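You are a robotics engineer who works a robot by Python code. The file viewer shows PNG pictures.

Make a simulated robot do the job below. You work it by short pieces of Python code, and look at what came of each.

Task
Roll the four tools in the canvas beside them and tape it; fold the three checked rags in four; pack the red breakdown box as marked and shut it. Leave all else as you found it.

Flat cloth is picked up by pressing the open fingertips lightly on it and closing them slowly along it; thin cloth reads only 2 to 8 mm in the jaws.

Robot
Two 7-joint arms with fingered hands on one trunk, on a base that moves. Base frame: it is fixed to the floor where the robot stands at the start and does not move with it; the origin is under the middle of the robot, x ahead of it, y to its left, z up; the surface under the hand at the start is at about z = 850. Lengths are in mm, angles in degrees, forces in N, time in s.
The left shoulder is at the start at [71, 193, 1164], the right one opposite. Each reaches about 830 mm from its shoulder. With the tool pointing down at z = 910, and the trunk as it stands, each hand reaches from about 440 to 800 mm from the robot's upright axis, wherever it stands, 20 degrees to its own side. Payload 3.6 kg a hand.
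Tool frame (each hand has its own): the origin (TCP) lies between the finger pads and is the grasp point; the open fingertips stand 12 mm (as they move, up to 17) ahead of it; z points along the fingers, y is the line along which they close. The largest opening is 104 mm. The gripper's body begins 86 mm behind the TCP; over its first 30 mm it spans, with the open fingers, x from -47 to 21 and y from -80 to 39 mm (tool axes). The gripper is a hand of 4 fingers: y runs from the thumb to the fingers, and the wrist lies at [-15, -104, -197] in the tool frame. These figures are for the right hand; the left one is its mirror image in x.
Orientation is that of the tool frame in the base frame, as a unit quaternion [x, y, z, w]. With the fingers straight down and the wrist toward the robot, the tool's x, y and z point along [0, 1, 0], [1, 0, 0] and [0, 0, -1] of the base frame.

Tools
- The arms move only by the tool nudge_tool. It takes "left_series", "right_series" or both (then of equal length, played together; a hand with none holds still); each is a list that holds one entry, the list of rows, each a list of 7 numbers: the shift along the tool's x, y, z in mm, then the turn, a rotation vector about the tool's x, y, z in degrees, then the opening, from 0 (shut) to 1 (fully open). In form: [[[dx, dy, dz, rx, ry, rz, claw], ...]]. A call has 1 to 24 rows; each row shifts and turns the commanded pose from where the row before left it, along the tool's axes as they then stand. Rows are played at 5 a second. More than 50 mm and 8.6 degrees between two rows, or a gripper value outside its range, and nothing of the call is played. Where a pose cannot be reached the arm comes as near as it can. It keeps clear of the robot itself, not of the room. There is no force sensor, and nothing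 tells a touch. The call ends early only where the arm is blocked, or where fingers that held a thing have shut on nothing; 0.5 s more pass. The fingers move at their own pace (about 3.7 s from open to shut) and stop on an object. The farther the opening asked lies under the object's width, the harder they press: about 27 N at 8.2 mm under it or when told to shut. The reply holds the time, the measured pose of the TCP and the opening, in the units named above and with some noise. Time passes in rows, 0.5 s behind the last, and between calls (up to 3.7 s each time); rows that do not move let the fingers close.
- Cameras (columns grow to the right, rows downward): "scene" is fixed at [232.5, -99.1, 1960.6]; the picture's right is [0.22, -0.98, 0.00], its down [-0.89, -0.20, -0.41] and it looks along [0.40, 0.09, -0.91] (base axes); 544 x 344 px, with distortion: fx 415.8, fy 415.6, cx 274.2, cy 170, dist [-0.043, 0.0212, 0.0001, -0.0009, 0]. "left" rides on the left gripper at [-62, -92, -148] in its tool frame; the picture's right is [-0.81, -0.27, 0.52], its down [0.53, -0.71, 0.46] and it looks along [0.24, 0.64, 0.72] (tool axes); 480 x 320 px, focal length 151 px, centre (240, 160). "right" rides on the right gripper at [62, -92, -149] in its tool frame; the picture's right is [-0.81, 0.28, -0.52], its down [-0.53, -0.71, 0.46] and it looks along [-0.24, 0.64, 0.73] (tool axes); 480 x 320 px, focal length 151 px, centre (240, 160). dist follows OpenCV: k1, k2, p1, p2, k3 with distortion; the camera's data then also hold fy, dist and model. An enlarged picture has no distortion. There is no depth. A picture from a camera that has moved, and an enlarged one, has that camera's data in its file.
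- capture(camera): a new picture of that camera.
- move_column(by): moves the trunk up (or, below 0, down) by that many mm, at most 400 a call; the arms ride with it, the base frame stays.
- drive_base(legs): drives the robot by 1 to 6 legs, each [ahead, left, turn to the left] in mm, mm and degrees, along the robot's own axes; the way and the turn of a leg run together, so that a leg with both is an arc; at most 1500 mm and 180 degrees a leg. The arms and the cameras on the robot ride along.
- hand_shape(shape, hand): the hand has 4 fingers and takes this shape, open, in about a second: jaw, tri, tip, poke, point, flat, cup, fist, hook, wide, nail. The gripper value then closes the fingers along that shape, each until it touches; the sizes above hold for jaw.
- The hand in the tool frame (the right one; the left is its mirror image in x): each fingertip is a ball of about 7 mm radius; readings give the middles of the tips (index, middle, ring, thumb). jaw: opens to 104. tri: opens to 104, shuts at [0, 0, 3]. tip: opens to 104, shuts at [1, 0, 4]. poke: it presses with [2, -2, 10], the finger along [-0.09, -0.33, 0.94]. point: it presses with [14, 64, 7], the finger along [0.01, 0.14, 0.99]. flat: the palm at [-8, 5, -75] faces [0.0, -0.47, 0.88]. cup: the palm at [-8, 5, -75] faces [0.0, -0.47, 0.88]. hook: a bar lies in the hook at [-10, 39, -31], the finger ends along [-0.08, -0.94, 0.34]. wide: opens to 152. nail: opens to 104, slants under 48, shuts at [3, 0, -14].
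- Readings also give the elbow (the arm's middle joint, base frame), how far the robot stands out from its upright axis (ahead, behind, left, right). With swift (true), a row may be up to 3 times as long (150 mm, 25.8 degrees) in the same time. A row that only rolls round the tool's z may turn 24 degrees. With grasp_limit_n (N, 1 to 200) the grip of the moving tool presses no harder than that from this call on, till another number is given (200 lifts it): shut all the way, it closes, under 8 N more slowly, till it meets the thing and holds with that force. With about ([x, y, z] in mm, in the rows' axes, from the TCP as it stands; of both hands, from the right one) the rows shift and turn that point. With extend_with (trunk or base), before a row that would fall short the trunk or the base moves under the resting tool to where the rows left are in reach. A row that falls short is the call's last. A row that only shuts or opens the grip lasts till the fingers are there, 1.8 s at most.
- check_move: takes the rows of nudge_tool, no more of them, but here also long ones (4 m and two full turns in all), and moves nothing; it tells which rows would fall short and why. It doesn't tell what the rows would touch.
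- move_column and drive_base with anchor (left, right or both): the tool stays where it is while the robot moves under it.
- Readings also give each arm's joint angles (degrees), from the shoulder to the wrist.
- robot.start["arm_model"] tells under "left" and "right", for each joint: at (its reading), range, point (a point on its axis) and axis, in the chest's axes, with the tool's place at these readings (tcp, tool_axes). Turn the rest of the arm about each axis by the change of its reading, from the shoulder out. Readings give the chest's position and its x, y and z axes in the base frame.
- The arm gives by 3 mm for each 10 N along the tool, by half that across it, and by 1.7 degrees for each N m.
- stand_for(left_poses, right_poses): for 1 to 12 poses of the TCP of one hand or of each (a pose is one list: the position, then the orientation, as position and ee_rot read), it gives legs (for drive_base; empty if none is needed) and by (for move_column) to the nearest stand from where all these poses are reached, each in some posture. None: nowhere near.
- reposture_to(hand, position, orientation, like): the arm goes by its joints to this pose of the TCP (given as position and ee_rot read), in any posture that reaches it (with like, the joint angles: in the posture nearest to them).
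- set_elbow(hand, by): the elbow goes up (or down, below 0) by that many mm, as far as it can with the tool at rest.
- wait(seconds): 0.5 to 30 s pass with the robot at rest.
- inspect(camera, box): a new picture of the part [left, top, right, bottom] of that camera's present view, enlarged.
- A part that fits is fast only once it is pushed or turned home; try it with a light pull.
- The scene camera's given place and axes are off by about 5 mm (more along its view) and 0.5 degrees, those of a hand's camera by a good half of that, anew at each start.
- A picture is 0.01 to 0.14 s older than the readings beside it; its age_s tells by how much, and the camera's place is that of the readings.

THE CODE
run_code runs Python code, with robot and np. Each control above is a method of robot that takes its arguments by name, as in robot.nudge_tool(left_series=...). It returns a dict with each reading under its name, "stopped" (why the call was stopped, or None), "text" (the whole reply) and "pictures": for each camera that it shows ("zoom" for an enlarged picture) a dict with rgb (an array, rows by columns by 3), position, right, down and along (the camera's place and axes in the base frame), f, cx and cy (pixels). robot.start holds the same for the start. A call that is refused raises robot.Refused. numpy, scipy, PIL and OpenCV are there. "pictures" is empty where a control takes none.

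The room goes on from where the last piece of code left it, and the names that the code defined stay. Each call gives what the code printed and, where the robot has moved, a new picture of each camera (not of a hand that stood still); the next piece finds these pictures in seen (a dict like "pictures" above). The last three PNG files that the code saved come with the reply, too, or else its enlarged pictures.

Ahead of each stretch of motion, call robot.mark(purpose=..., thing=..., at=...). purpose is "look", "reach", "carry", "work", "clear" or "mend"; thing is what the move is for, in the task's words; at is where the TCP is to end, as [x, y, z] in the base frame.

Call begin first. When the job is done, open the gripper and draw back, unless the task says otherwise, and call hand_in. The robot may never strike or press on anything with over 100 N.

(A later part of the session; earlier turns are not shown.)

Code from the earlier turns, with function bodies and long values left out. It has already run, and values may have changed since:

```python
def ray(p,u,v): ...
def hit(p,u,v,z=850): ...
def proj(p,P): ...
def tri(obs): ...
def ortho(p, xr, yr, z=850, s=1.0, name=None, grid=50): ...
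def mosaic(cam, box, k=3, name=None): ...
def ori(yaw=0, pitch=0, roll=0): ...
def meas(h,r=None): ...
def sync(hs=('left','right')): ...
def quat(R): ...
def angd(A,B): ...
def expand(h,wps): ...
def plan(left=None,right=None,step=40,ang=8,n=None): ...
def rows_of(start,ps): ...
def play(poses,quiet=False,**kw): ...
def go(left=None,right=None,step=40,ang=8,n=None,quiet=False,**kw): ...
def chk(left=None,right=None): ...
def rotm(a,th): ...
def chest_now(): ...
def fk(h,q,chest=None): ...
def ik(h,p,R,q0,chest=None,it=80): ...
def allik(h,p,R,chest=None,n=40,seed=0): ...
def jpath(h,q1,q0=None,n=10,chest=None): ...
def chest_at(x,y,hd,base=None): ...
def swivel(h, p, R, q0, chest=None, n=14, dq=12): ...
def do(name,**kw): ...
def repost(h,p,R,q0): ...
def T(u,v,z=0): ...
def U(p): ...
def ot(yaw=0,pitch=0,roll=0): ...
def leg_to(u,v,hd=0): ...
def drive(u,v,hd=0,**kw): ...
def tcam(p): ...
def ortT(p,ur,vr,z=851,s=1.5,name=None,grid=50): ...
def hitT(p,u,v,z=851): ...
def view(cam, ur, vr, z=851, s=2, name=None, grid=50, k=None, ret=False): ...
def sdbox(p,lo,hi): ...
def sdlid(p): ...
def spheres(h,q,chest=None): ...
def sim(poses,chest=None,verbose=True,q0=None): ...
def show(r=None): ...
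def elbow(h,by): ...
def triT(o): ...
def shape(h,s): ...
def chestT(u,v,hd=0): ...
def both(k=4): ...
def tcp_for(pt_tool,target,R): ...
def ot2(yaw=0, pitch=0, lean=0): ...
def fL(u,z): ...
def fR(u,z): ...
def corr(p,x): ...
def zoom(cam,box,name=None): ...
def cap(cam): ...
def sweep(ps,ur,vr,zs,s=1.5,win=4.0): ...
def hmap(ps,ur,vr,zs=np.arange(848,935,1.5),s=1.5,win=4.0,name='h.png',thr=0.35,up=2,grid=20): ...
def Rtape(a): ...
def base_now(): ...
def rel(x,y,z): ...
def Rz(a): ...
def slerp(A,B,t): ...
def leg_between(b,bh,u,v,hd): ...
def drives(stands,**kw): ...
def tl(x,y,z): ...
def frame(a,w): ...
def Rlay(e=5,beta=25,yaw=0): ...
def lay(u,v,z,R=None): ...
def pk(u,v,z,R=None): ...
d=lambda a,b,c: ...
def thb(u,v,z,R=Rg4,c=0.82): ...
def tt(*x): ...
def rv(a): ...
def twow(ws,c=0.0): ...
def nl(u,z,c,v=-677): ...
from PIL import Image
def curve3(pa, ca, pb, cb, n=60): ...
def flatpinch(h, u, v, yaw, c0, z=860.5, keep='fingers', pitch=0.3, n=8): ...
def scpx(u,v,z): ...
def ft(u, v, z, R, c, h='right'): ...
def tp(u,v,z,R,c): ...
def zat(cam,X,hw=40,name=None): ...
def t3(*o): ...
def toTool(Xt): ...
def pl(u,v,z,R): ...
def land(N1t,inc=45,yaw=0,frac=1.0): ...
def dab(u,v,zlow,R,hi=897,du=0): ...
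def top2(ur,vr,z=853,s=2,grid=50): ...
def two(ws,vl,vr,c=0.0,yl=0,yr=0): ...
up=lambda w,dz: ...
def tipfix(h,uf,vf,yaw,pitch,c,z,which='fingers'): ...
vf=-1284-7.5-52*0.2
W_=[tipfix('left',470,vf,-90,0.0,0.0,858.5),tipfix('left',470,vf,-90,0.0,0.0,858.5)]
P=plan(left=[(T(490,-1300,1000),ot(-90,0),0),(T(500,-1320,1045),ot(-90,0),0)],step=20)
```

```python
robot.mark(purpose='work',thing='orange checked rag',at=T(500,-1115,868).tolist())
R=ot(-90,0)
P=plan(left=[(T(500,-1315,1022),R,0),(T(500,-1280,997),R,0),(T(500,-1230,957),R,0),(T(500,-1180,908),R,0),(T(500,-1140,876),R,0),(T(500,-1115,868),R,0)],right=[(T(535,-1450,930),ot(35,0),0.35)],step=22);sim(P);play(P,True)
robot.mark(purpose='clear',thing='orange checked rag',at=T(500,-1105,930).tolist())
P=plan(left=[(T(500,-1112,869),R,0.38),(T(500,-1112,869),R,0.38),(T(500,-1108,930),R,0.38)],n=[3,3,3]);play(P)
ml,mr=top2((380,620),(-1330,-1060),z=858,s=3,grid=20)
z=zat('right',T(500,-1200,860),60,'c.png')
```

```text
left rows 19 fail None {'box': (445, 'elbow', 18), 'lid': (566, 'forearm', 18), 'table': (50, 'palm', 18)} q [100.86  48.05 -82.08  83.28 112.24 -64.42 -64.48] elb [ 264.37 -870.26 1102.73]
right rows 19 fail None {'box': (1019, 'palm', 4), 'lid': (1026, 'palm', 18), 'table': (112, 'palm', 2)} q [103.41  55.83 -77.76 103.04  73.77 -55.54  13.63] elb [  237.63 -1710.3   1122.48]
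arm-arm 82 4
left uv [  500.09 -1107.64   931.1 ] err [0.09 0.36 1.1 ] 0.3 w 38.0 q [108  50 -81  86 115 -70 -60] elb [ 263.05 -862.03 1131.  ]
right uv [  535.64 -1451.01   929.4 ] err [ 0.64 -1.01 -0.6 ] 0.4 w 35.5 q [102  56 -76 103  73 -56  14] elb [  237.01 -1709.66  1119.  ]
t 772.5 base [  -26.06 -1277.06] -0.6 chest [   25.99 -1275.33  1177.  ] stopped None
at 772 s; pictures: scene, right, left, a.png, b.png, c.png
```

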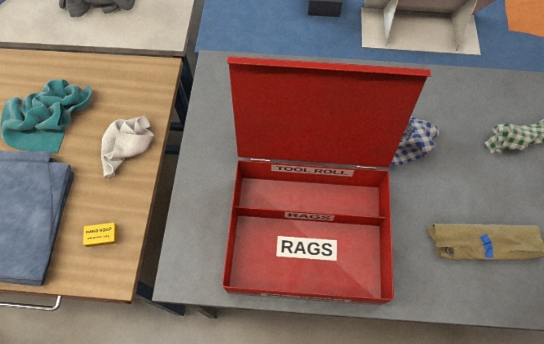

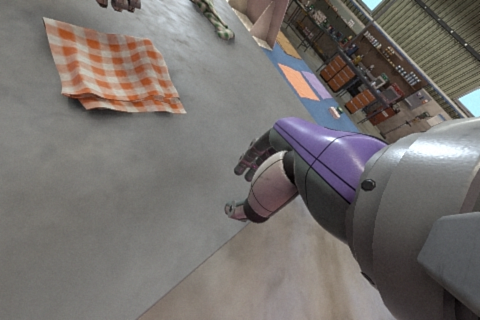

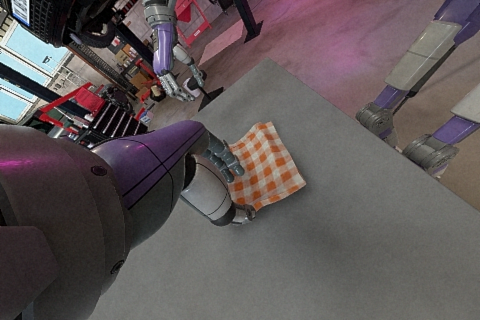

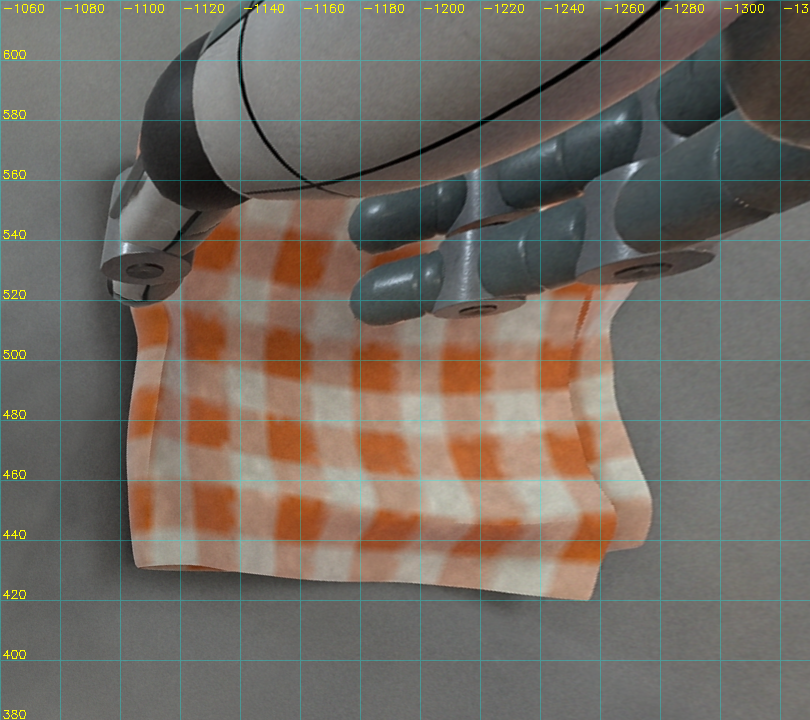

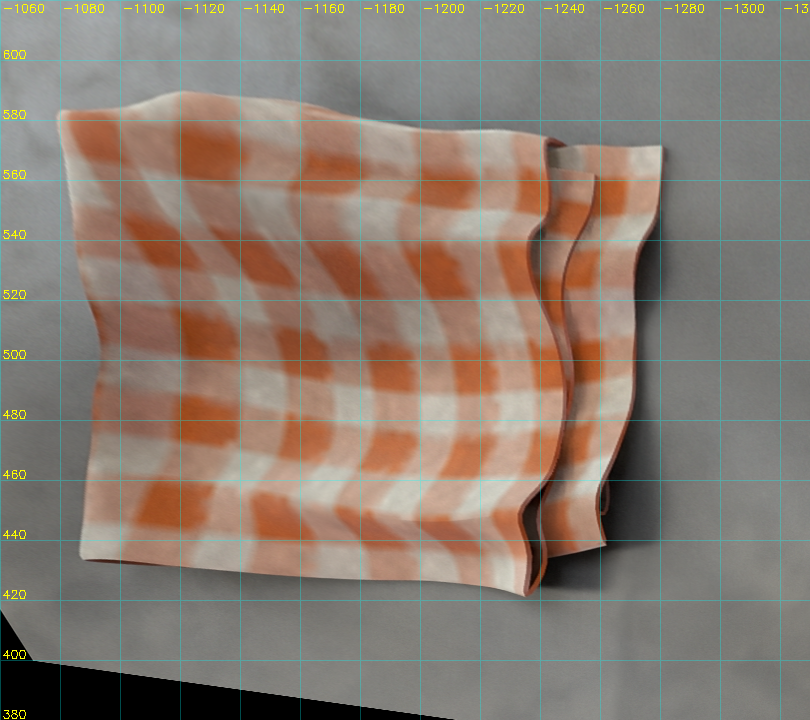

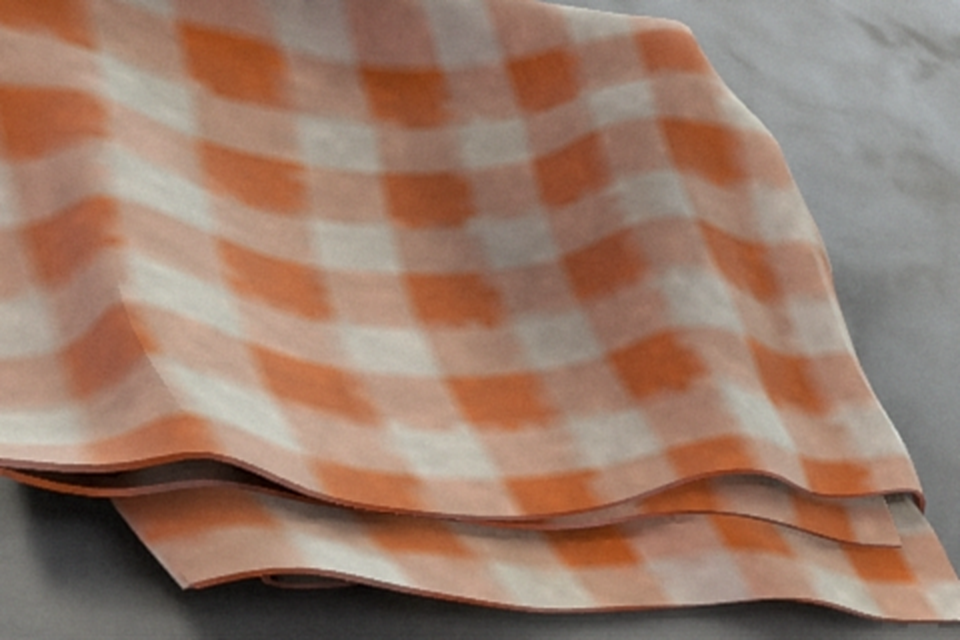

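```python
s1=mosaic('scene',[470,105,544,170],6,'z1.png');Image.open('z1.png').resize((888,780),Image.LANCZOS).save('z1.png')
s2=mosaic('scene',[380,105,450,175],6,'z2.png');Image.open('z2.png').resize((840,840),Image.LANCZOS).save('z2.png')
z=zat('right',T(880,-880,865),42,'c.png')
```

```text
at 772 s; pictures: z1.png, z2.png, c.png
```

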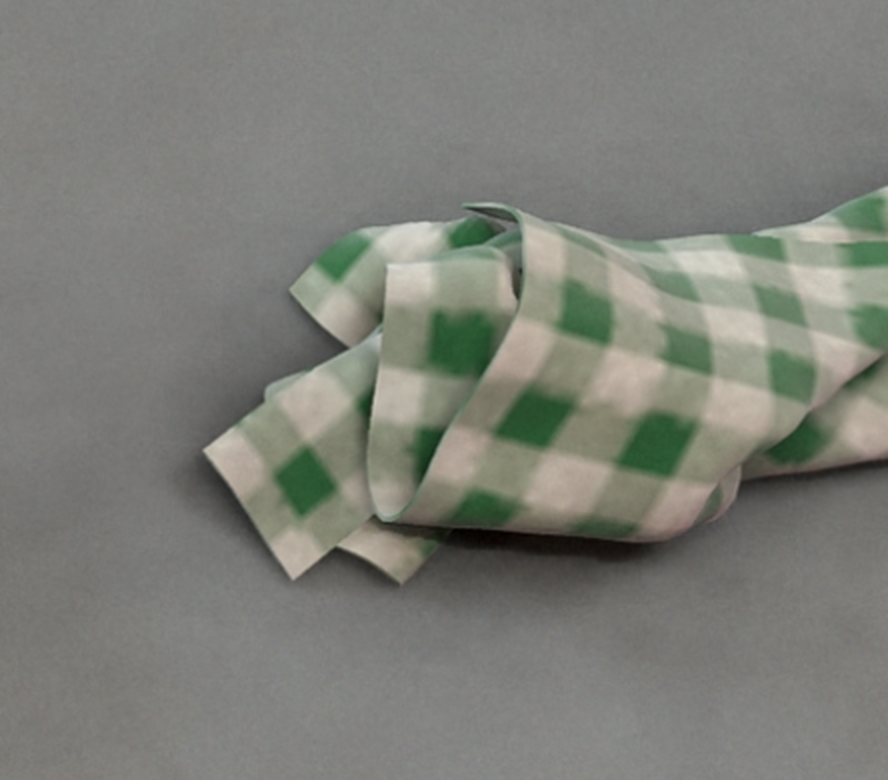

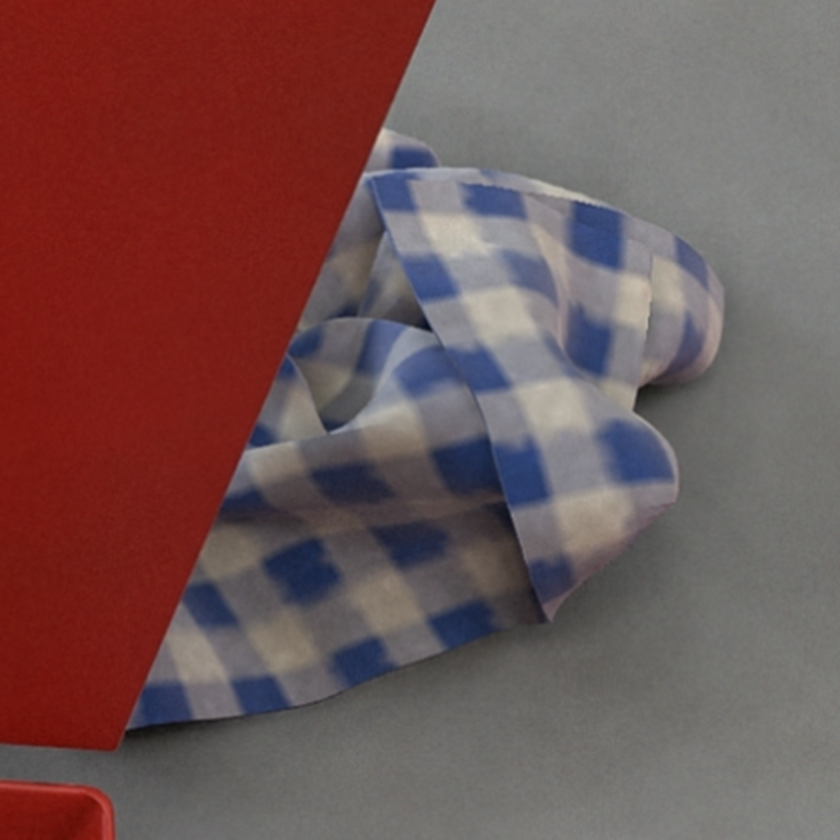

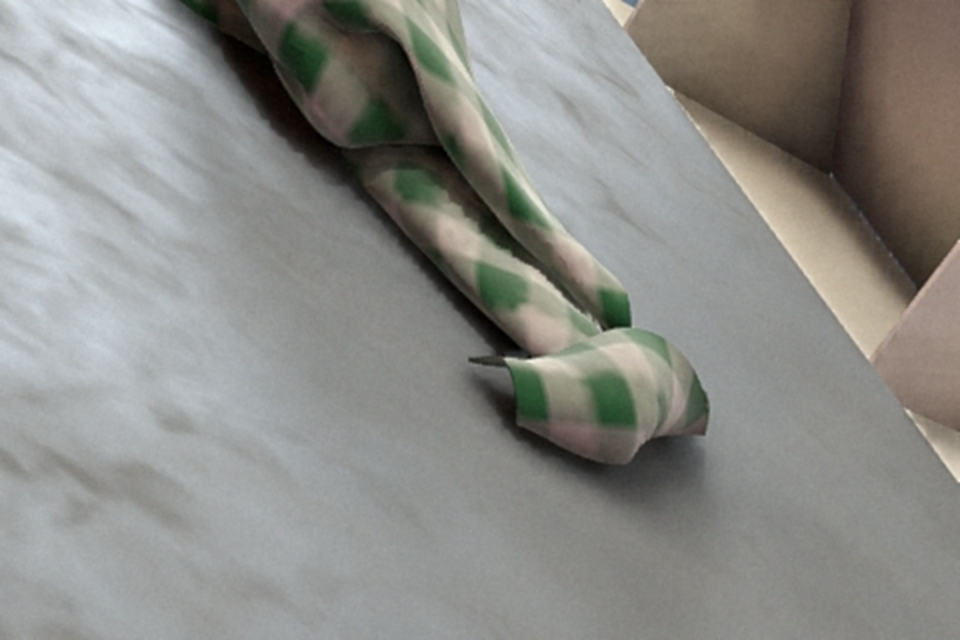

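```python
robot.mark(purpose='reach',thing='green checked rag',at=T(800,-730,950).tolist())
drive(170,-860,0)
P=plan(left=[(T(790,-720,955),ot(-15,0),0.4)],right=[(T(815,-1000,955),ot(15,0),0.4)],step=35,ang=8.4);sim(P);play(P)
ml,mr=top2((760,1020),(-1040,-680),z=868,s=3,grid=20)
```

```text
leg [193.87 418.08   0.6 ]
left uv [ 690.75 -686.21  931.1 ] err [0. 0. 0.] 0.0 w 38.0 q [108  50 -81  86 115 -70 -60] elb [ 453.19 -440.72 1131.  ]
right uv [  726.53 -1029.42   929.7 ] err [0. 0. 0.] 0.0 w 35.5 q [102  56 -76 103  73 -56  14] elb [  428.14 -1288.51  1119.  ]
t 776.8 base [ 160.99 -853.47] 0.0 chest [ 216.44 -854.57 1177.  ] stopped None
base uv [ 160.99 -853.47    0.  ] 0.0
left rows 9 fail None {'box': (115, 'elbow', 0), 'lid': (111, 'forearm', 0), 'table': (116, 'palm', 0)} q [118.54  41.54 -93.3   91.82  65.97 -57.7   42.87] elb [ 486.27 -476.42 1167.63]
right rows 9 fail None {'box': (560, 'cam', 8), 'lid': (542, 'cam', 8), 'table': (115, 'palm', 0)} q [107.95  39.04 -76.92  84.54  62.28 -63.75  32.82] elb [  492.04 -1221.14  1127.71]
arm-arm 169 8
left uv [ 790.57 -719.    955.1 ] err [0.57 1.   0.1 ] 0.1 w 39.9 q [118  42 -92  92  66 -58  43] elb [ 486.43 -475.08 1164.  ]
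right uv [ 814.45 -999.12  955.  ] err [-0.55  0.88  0.  ] 0.3 w 40.1 q [107  39 -76  84  62 -64  32] elb [  492.05 -1220.3   1125.  ]
t 779.1 base [ 161.12 -853.29] 0.0 chest [ 216.75 -853.91 1176.5 ] stopped None
at 779 s; pictures: scene, right, left, a.png, b.png
```

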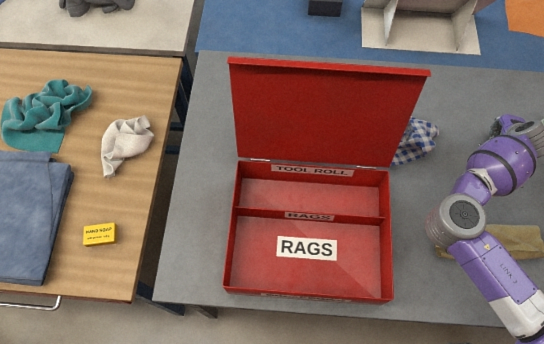

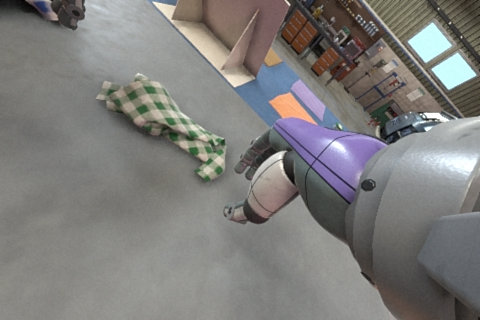

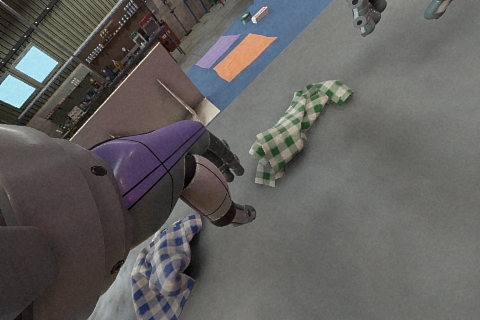

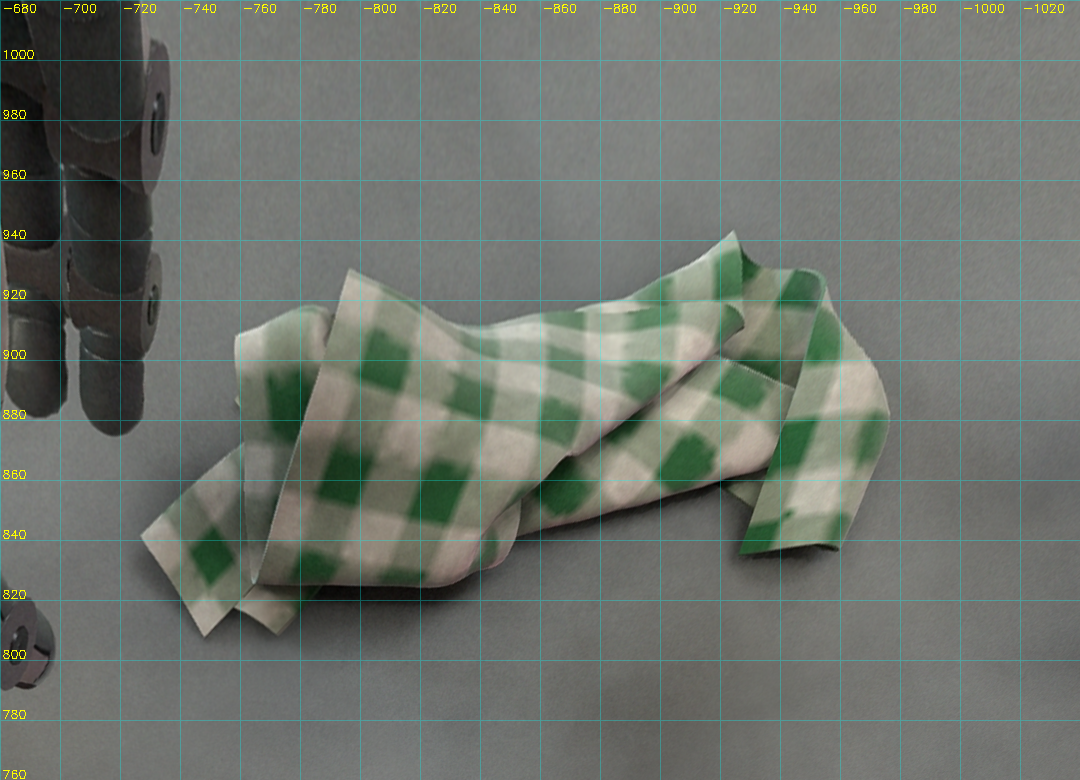

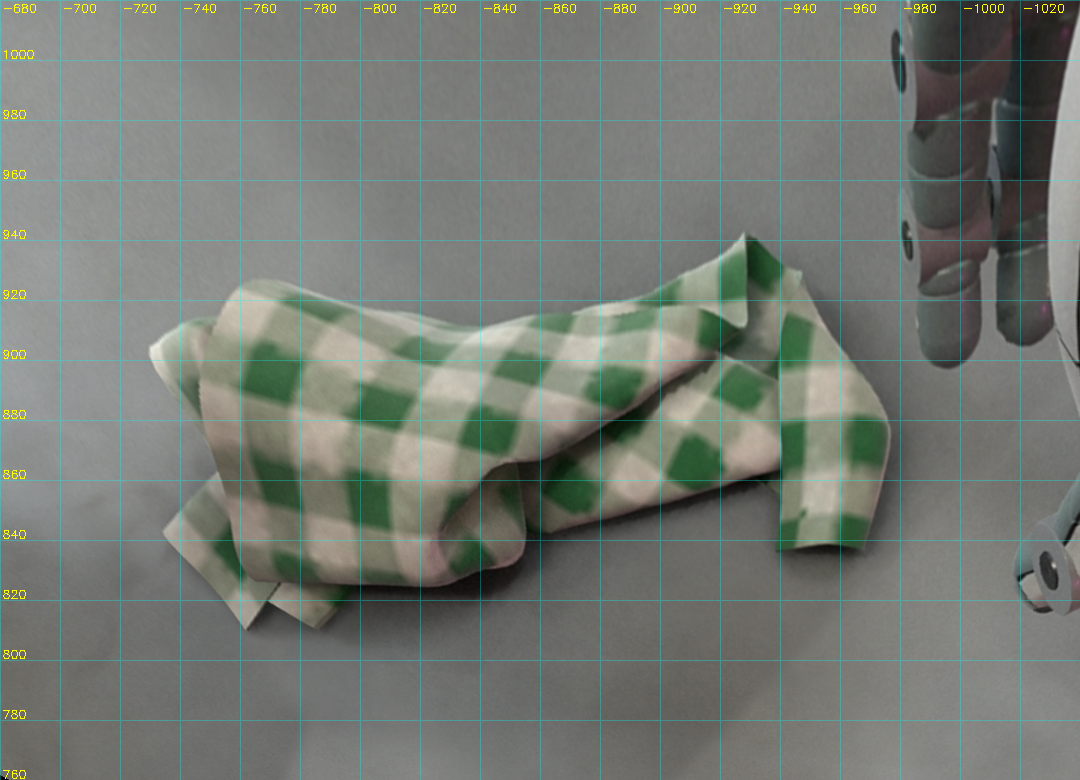

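```python
z1=zat('left',T(840,-755,865),40,'z1.png');z2=zat('right',T(865,-945,865),40,'z2.png');z3=zat('left',T(865,-945,865),40,'c.png')
```

```text
at 779 s; pictures: z1.png, z2.png, c.png
```

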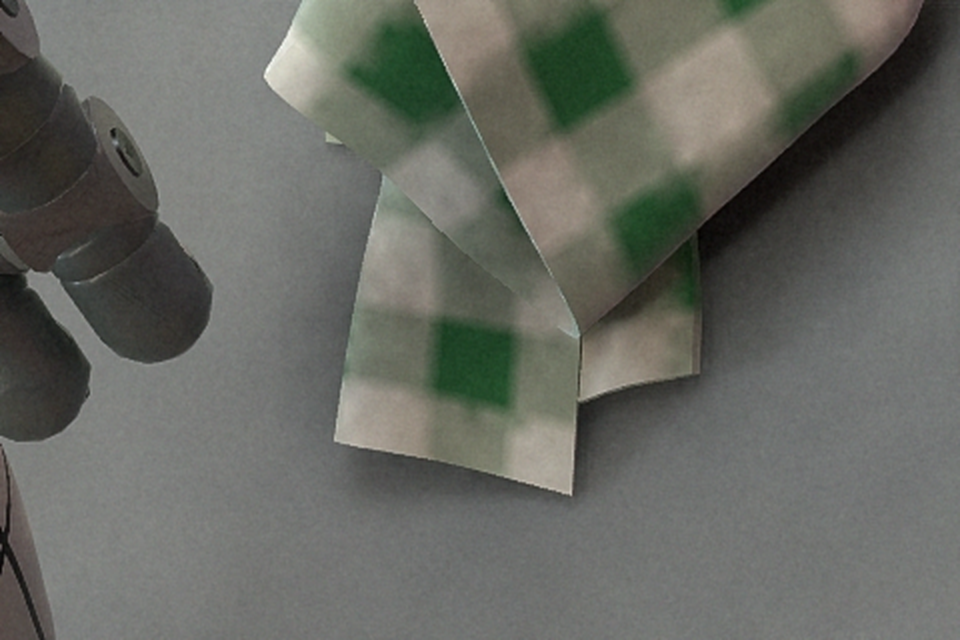

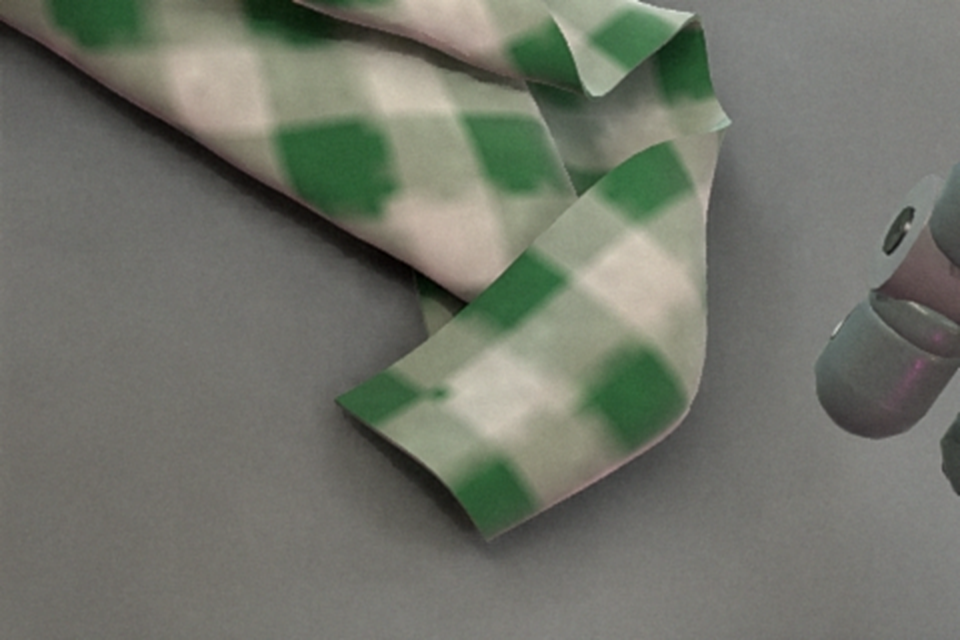

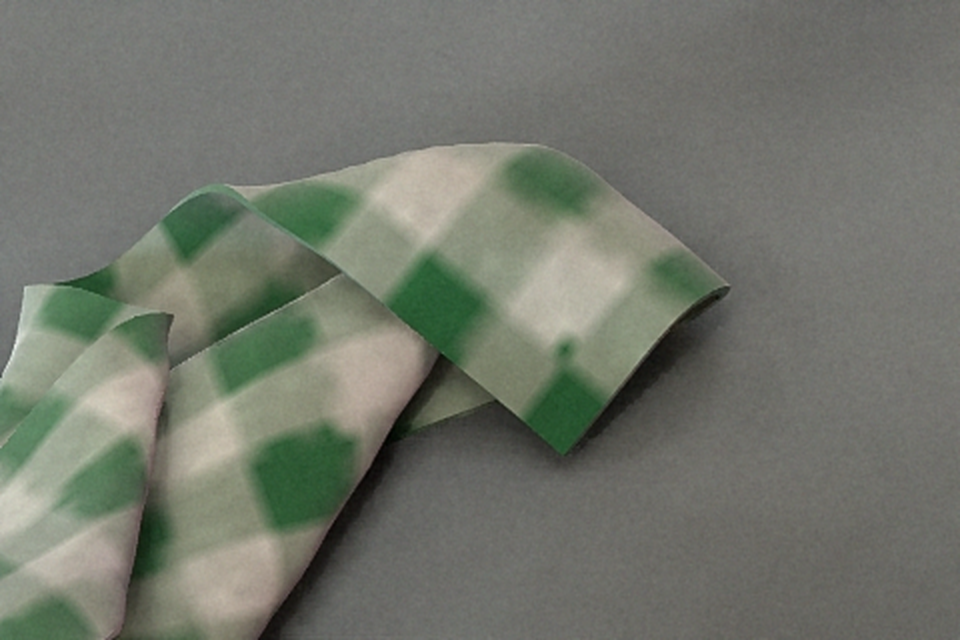

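```python
z2=zat('right',T(825,-765,865),24,'z2.png');z1=zat('left',T(820,-760,860),20,'z1.png');z3=zat('right',T(850,-850,865),40,'c.png')
```

```text
at 779 s; pictures: z2.png, z1.png, c.png
```

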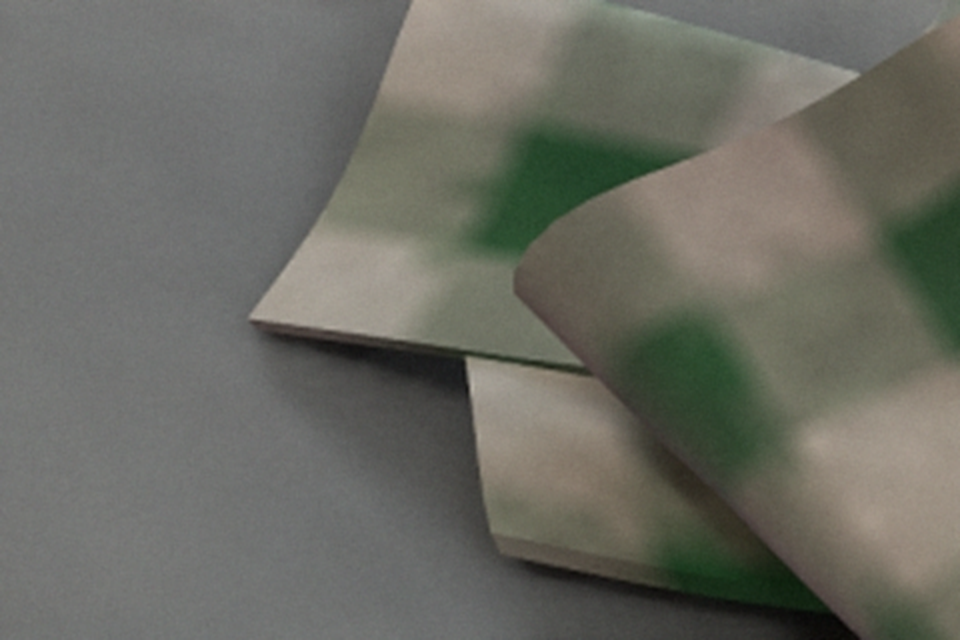

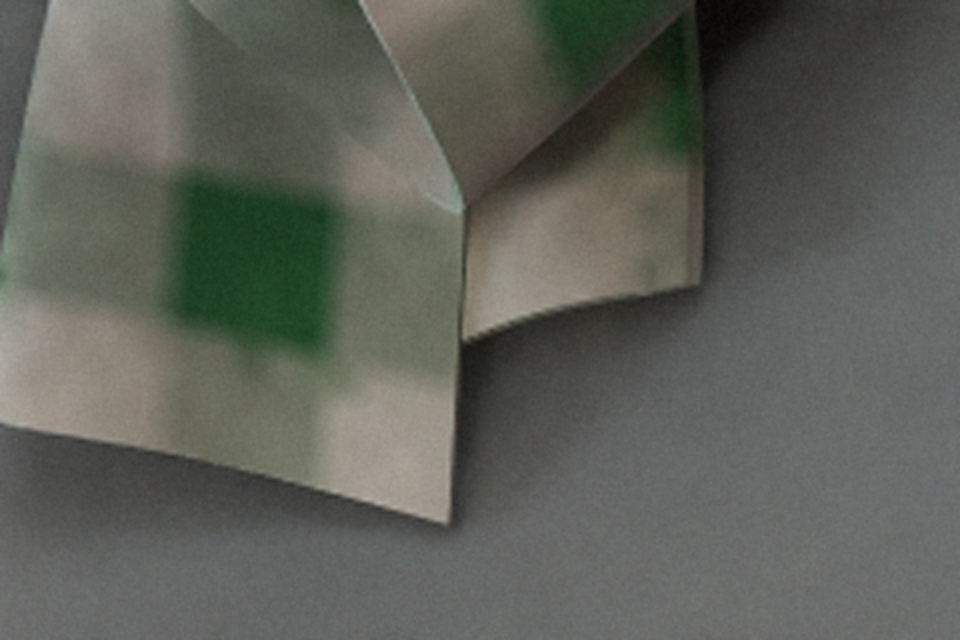

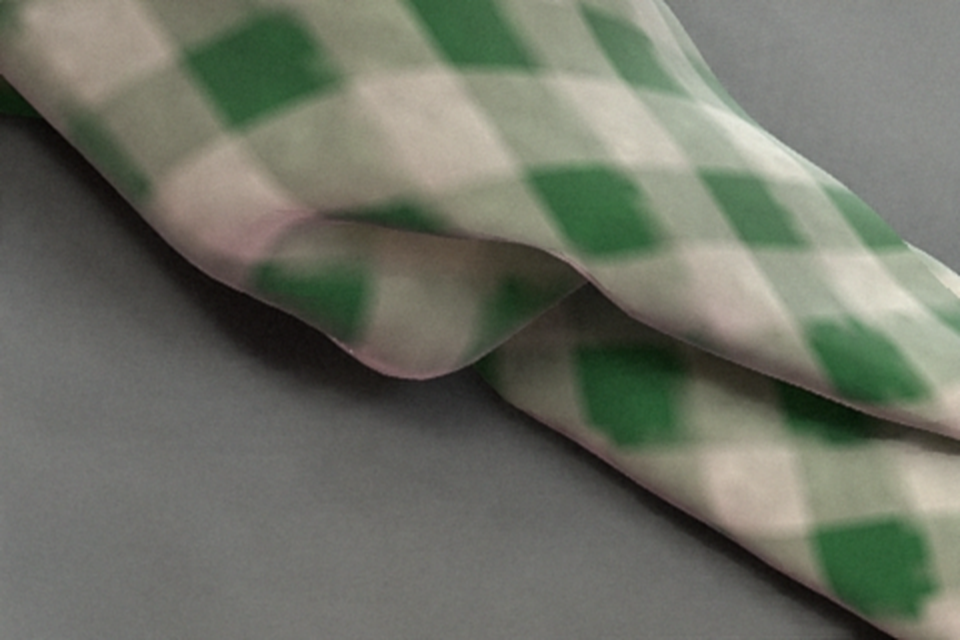

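```python
z2=zat('right',T(865,-945,865),40);z3=zat('left',T(865,-945,865),40)
for nm,pl_,pr_ in (('corner',(563,455),(336,401)),('foldpt',(729,288),(488,540)),('dot',(565,348),(437,394)),('white',(568,288),(495,392)),('g2 edge',(393,310),(535,248)),('g2 in',(487,303),(567,277)),('g3',(550,178),(636,397)),('ge',(447,357),(464,306))):
    print(nm,t3((z3,*pl_),(z2,*pr_)))
```

```text
corner (array([ 843.7 , -935.58,  854.38]), array([1.4, 1.4]))
foldpt (array([ 841.91, -966.69,  859.05]), array([1.4, 1.4]))
dot (array([ 851.17, -945.77,  863.81]), array([1.2, 1.2]))
white (array([ 855.38, -951.78,  868.7 ]), array([1.2, 1.2]))
g2 edge (array([ 877.12, -939.79,  869.75]), array([2.7, 2.7]))
g2 in (array([ 870.33, -946.86,  870.99]), array([7.7, 7.7]))
g3 (array([ 871.  , -967.54,  871.24]), array([1.1, 1.1]))
ge (array([ 865.55, -938.53,  863.91]), array([1.3, 1.3]))
at 779 s; pictures: 3929_zoom.png, 3931_zoom.png
```

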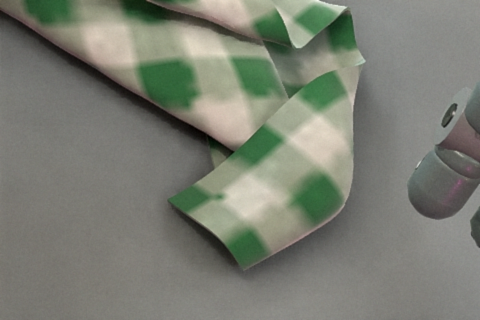

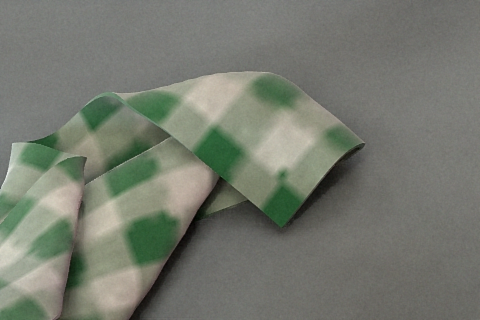

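```python
z2=zat('right',T(825,-765,865),24);z1=zat('left',T(840,-755,865),40)
for nm,pl_,pr_ in (('WW',(572,495),(249,320)),('green corner near',(512,410),(470,250)),('green corner',(433,395),(520,125)),('hem w/p',(430,462),(385,110)),('hem p/w',(510,480),(320,232)),('lower',(698,373),(500,553)),('bigfold',(580,335),(515,275))):
    print(nm,t3((z1,*pl_),(z2,*pr_)))
hm=hmap([ml,mr],(790,950),(-990,-715),np.arange(850,915,0.75),s=2,win=3.0,name='c.png',grid=10)
```

```text
WW (array([ 816.25, -746.77,  853.34]), array([1.3, 1.3]))
green corner near (array([ 831.32, -749.1 ,  857.65]), array([1.4, 1.4]))
green corner (array([ 840.76, -741.82,  861.16]), array([1.4, 1.4]))
hem w/p (array([ 835.16, -734.18,  857.13]), array([1.6, 1.6]))
hem p/w (array([ 824.95, -741.41,  854.26]), array([1.6, 1.6]))
lower (array([ 816.34, -772.92,  853.8 ]), array([1.2, 1.2]))
bigfold (array([ 825.22, -764.08,  871.05]), array([1.9, 1.9]))
at 779 s; pictures: c.png
```

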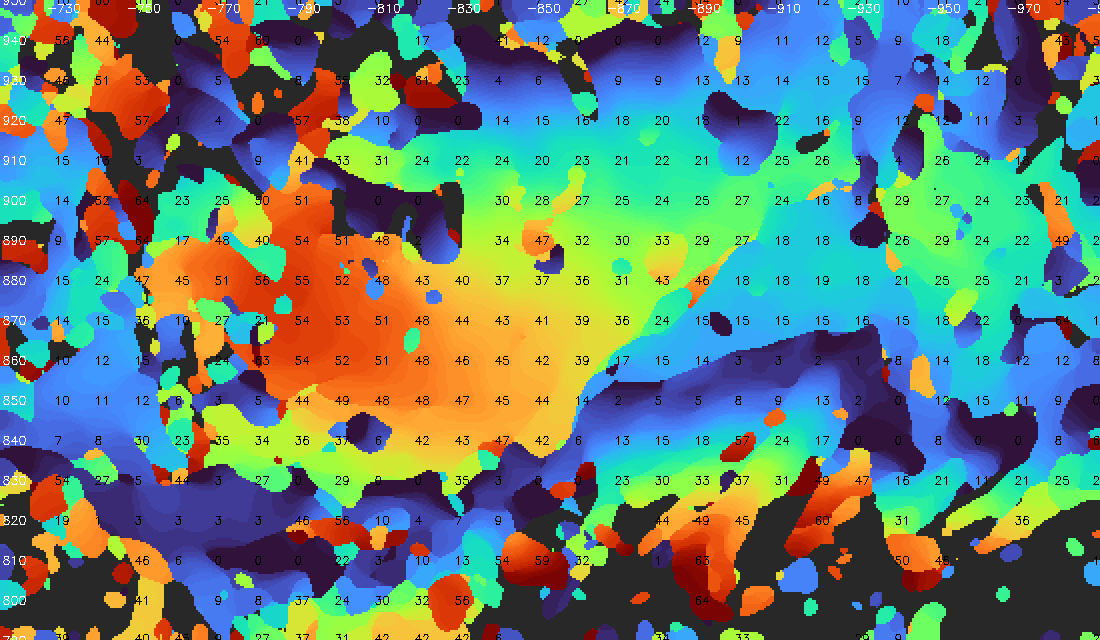

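```python
robot.mark(purpose='reach',thing='green checked rag',at=T(858,-948,861).tolist())
o2,c2=flatpinch('right',847,-948,0,0.34,z=861.3,keep='fingers',pitch=2.5)
c2=(T(859,-948,860.5),ot(0,1.0),0.0)
P=plan(right=[up(o2,35),o2,o2],step=[30,10,10]);sim(P);play(P)
z2=zat('right',T(850,-945,860),40,'z2.png');z1=zat('left',T(855,-945,865),40,'z1.png')
```

```text
right rows 8 fail None {'box': (471, 'cam', 6), 'lid': (466, 'cam', 2), 'table': (44, 'palm', 7)} q [100.2   25.13 -80.88  72.46  42.18 -60.97  56.07] elb [  516.62 -1152.4   1080.29]
arm-arm 118 2
left uv [ 790.12 -719.34  955.6 ] err [0.12 0.66 0.6 ] 0.2 w 39.9 q [118  42 -92  92  66 -58  43] elb [ 486.43 -475.08 1165.  ]
right uv [ 847.54 -946.88  863.7 ] err [0.54 1.12 2.4 ] 0.4 w 35.7 q [100  25 -81  72  42 -61  56] elb [  516.51 -1152.19  1081.  ]
t 780.8 base [ 161.12 -853.29] 0.0 chest [ 216.45 -853.87 1177.  ] stopped None
at 781 s; pictures: scene, right, z2.png, z1.png
```

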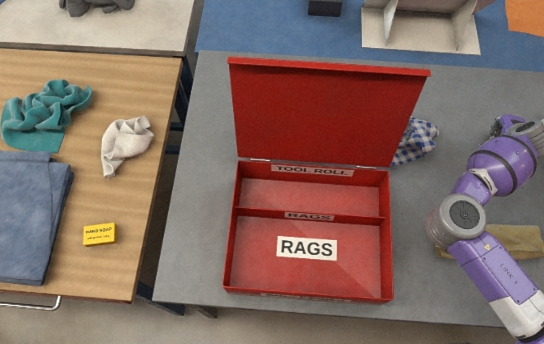

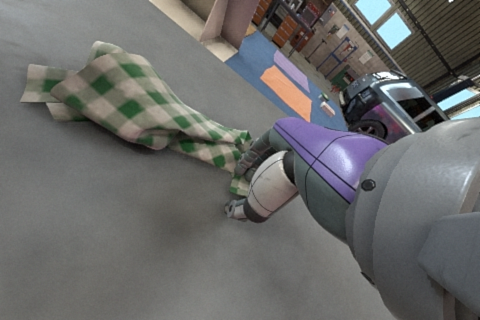

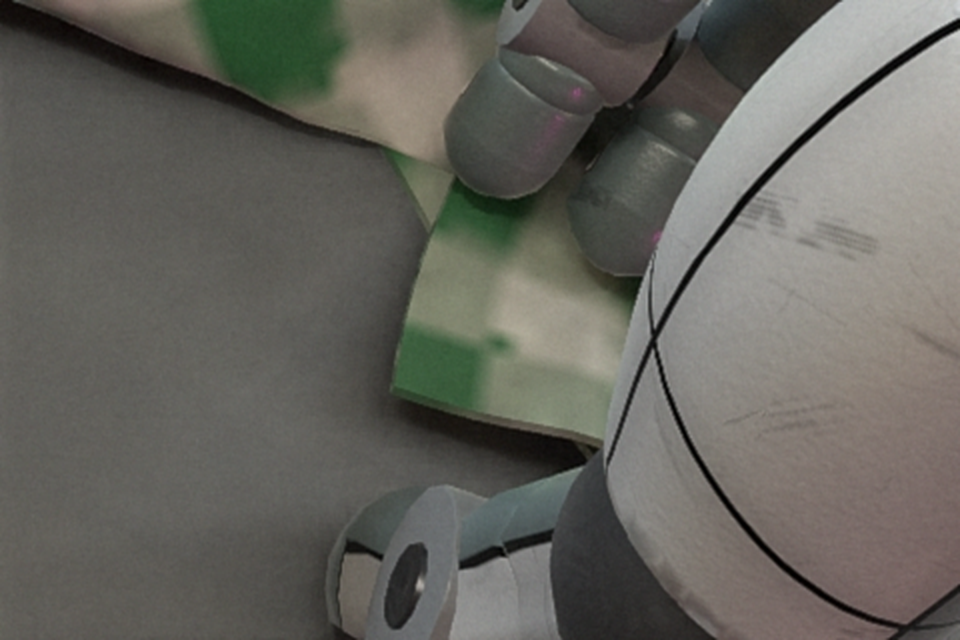

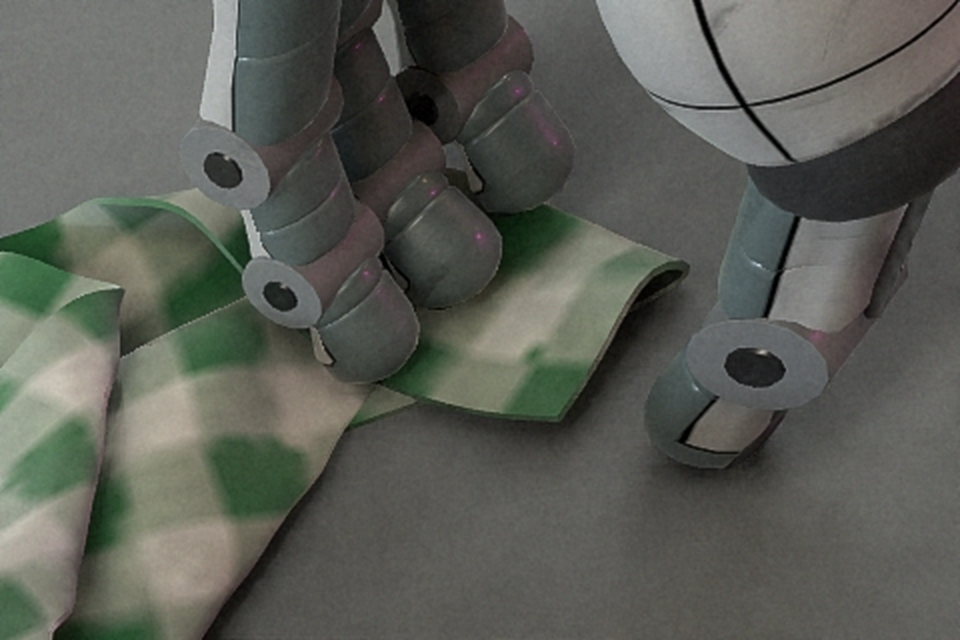

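```python
c2=(T(860,-946,862.0),ot(0,1.5),0.0)
P=plan(right=[c2,c2],n=[8,2]);play(P,grasp_limit_n=18)
z2=zat('right',T(858,-945,865),40,'z2.png');z1=zat('left',T(858,-945,865),40,'z1.png')
```

```text
left uv [ 790.12 -719.34  955.5 ] err [0.12 0.66 0.5 ] 0.2 w 39.9 q [118  42 -92  92  66 -58  43] elb [ 486.43 -475.08 1165.  ]
right uv [ 859.82 -944.59  863.6 ] err [-0.18  1.41  1.6 ] 0.5 w 6.9 q [101  22 -80  67  44 -60  52] elb [  521.72 -1137.81  1083.  ]
t 783.4 base [ 161.13 -853.19] 0.0 chest [ 216.47 -853.77 1176.9 ] stopped None
at 783 s; pictures: scene, right, z2.png, z1.png
```

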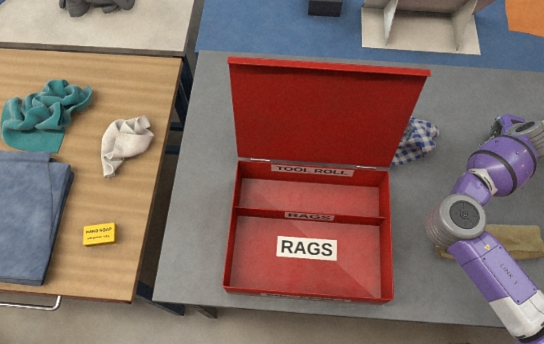

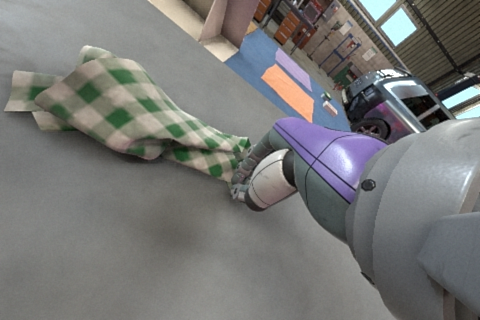

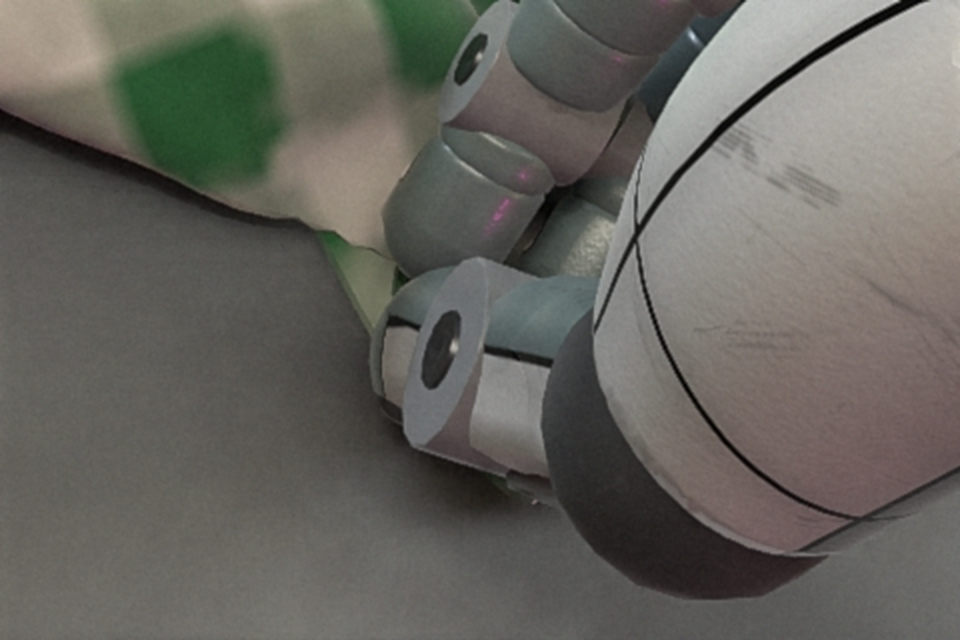

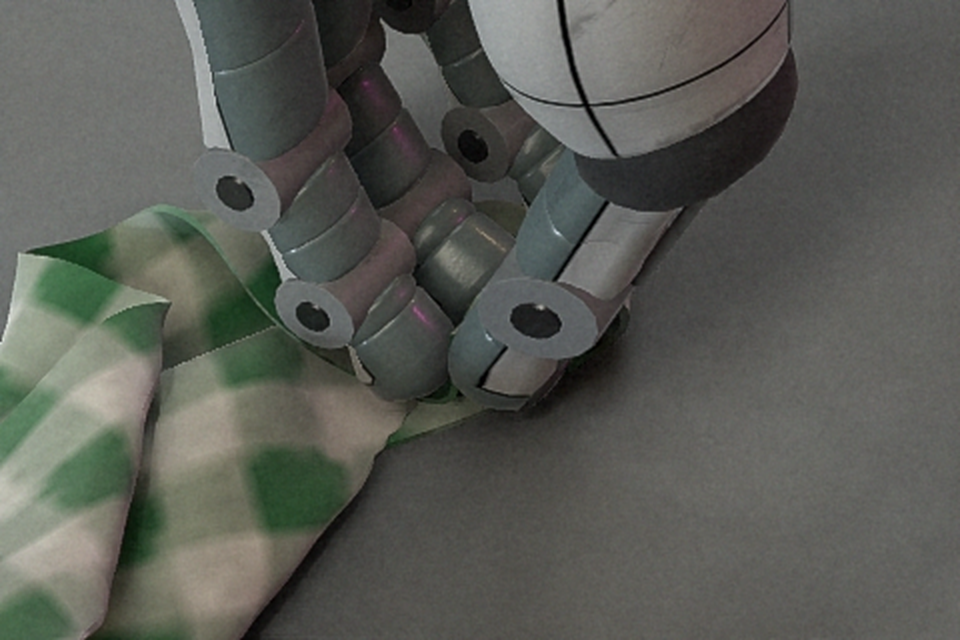

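```python
robot.mark(purpose='work',thing='green checked rag',at=T(840,-965,930).tolist())
P=plan(right=[(T(860,-946,878),ot(0,0),0),(T(845,-960,930),ot(0,0),0)],step=[6,14]);play(P)
z2=zat('right',T(845,-950,915),60,'z2.png');z1=zat('left',T(850,-945,905),50,'z1.png')
```

```text
left uv [ 790.33 -719.27  955.3 ] err [0.33 0.73 0.3 ] 0.2 w 39.9 q [118  42 -92  92  66 -58  43] elb [ 486.43 -475.08 1165.  ]
right uv [ 844.78 -959.11  930.4 ] err [-0.22  0.89  0.4 ] 0.2 w 1.3 q [107  27 -78  75  51 -68  50] elb [  520.95 -1162.98  1116.  ]
t 785.3 base [ 161.13 -853.19] 0.0 chest [ 216.76 -853.81 1176.9 ] stopped None
at 785 s; pictures: scene, right, z2.png, z1.png
```

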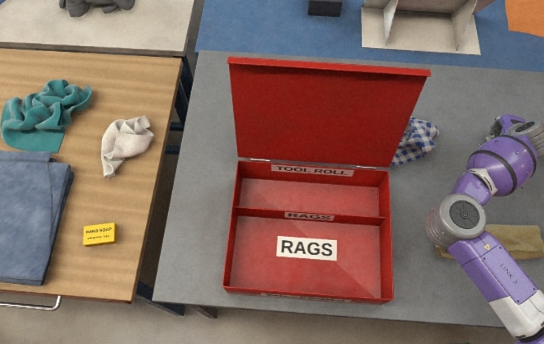

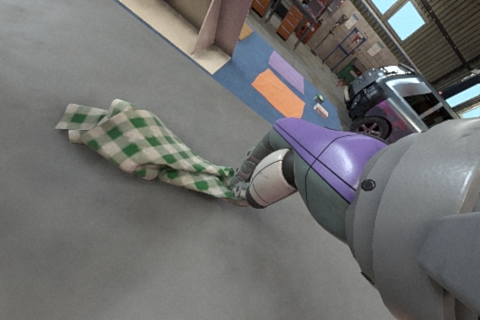

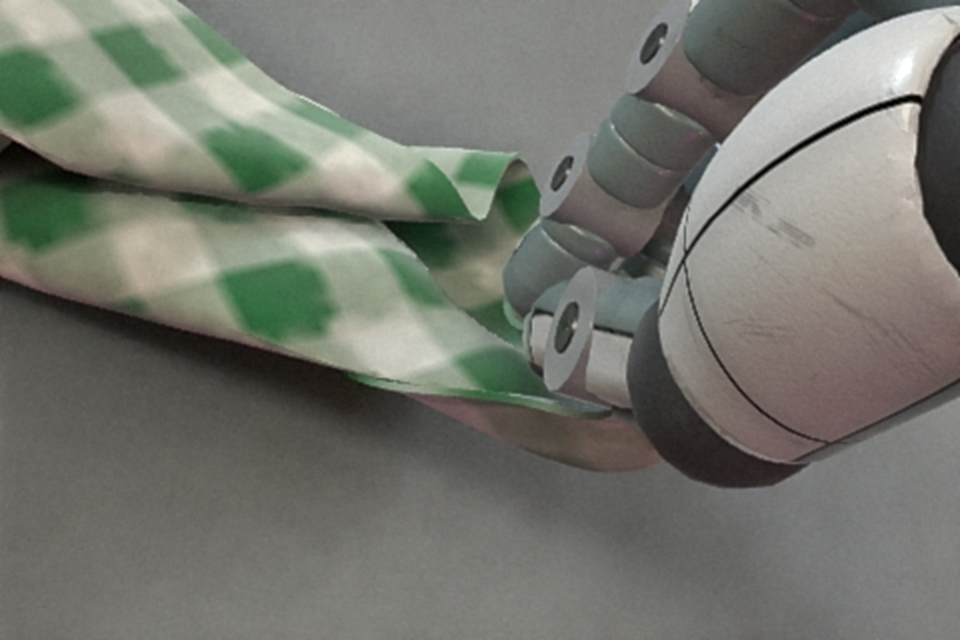

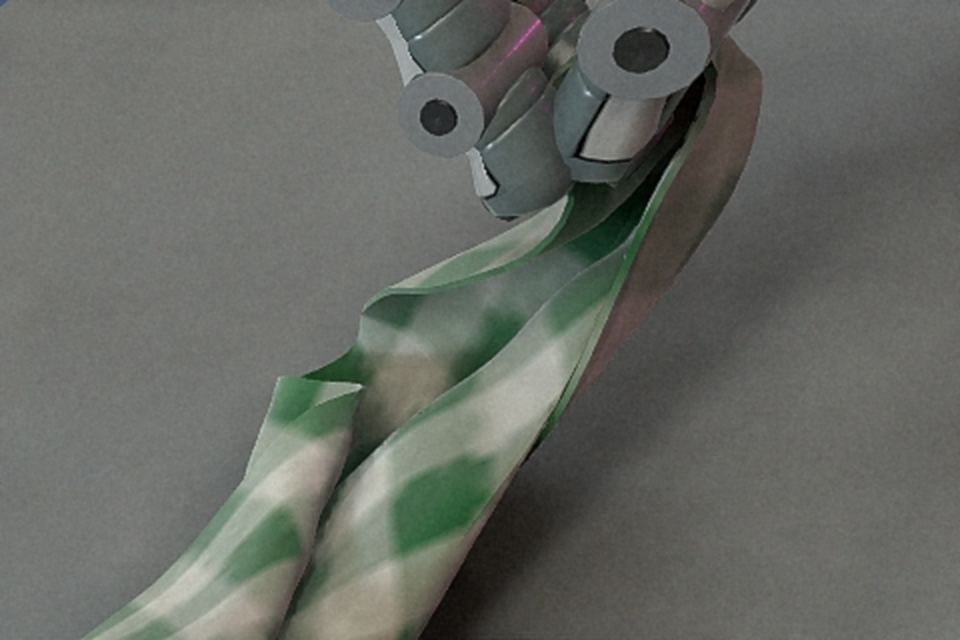

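```python
P=plan(right=[(T(820,-950,1040),ot(0,5),0),(T(790,-930,1170),ot(0,15),0)],step=25);sim(P);play(P)
a=mosaic('left',[220,0,480,230],4,'z1.png');b=mosaic('right',[80,100,300,300],4,'z2.png')
```

```text
right rows 11 fail None {'box': (496, 'cam', 0), 'lid': (453, 'cam', 10), 'table': (134, 'palm', 0)} q [126.25  30.3  -70.24  95.41  52.74 -88.39  59.02] elb [  514.06 -1179.59  1216.91]
arm-arm 109 2
left uv [ 790.23 -719.25  955.8 ] err [0.23 0.75 0.8 ] 0.2 w 39.9 q [118  42 -92  92  65 -58  43] elb [ 486.43 -475.08 1166.  ]
right uv [ 789.19 -928.75 1169.9 ] err [-0.81  1.25 -0.1 ] 0.1 w 1.1 q [127  30 -71  95  53 -88  59] elb [  513.32 -1180.03  1220.  ]
t 788.0 base [ 161.02 -853.27] 0.0 chest [ 216.24 -853.94 1178.4 ] stopped None
at 790 s; pictures: scene, right, z1.png, z2.png
```

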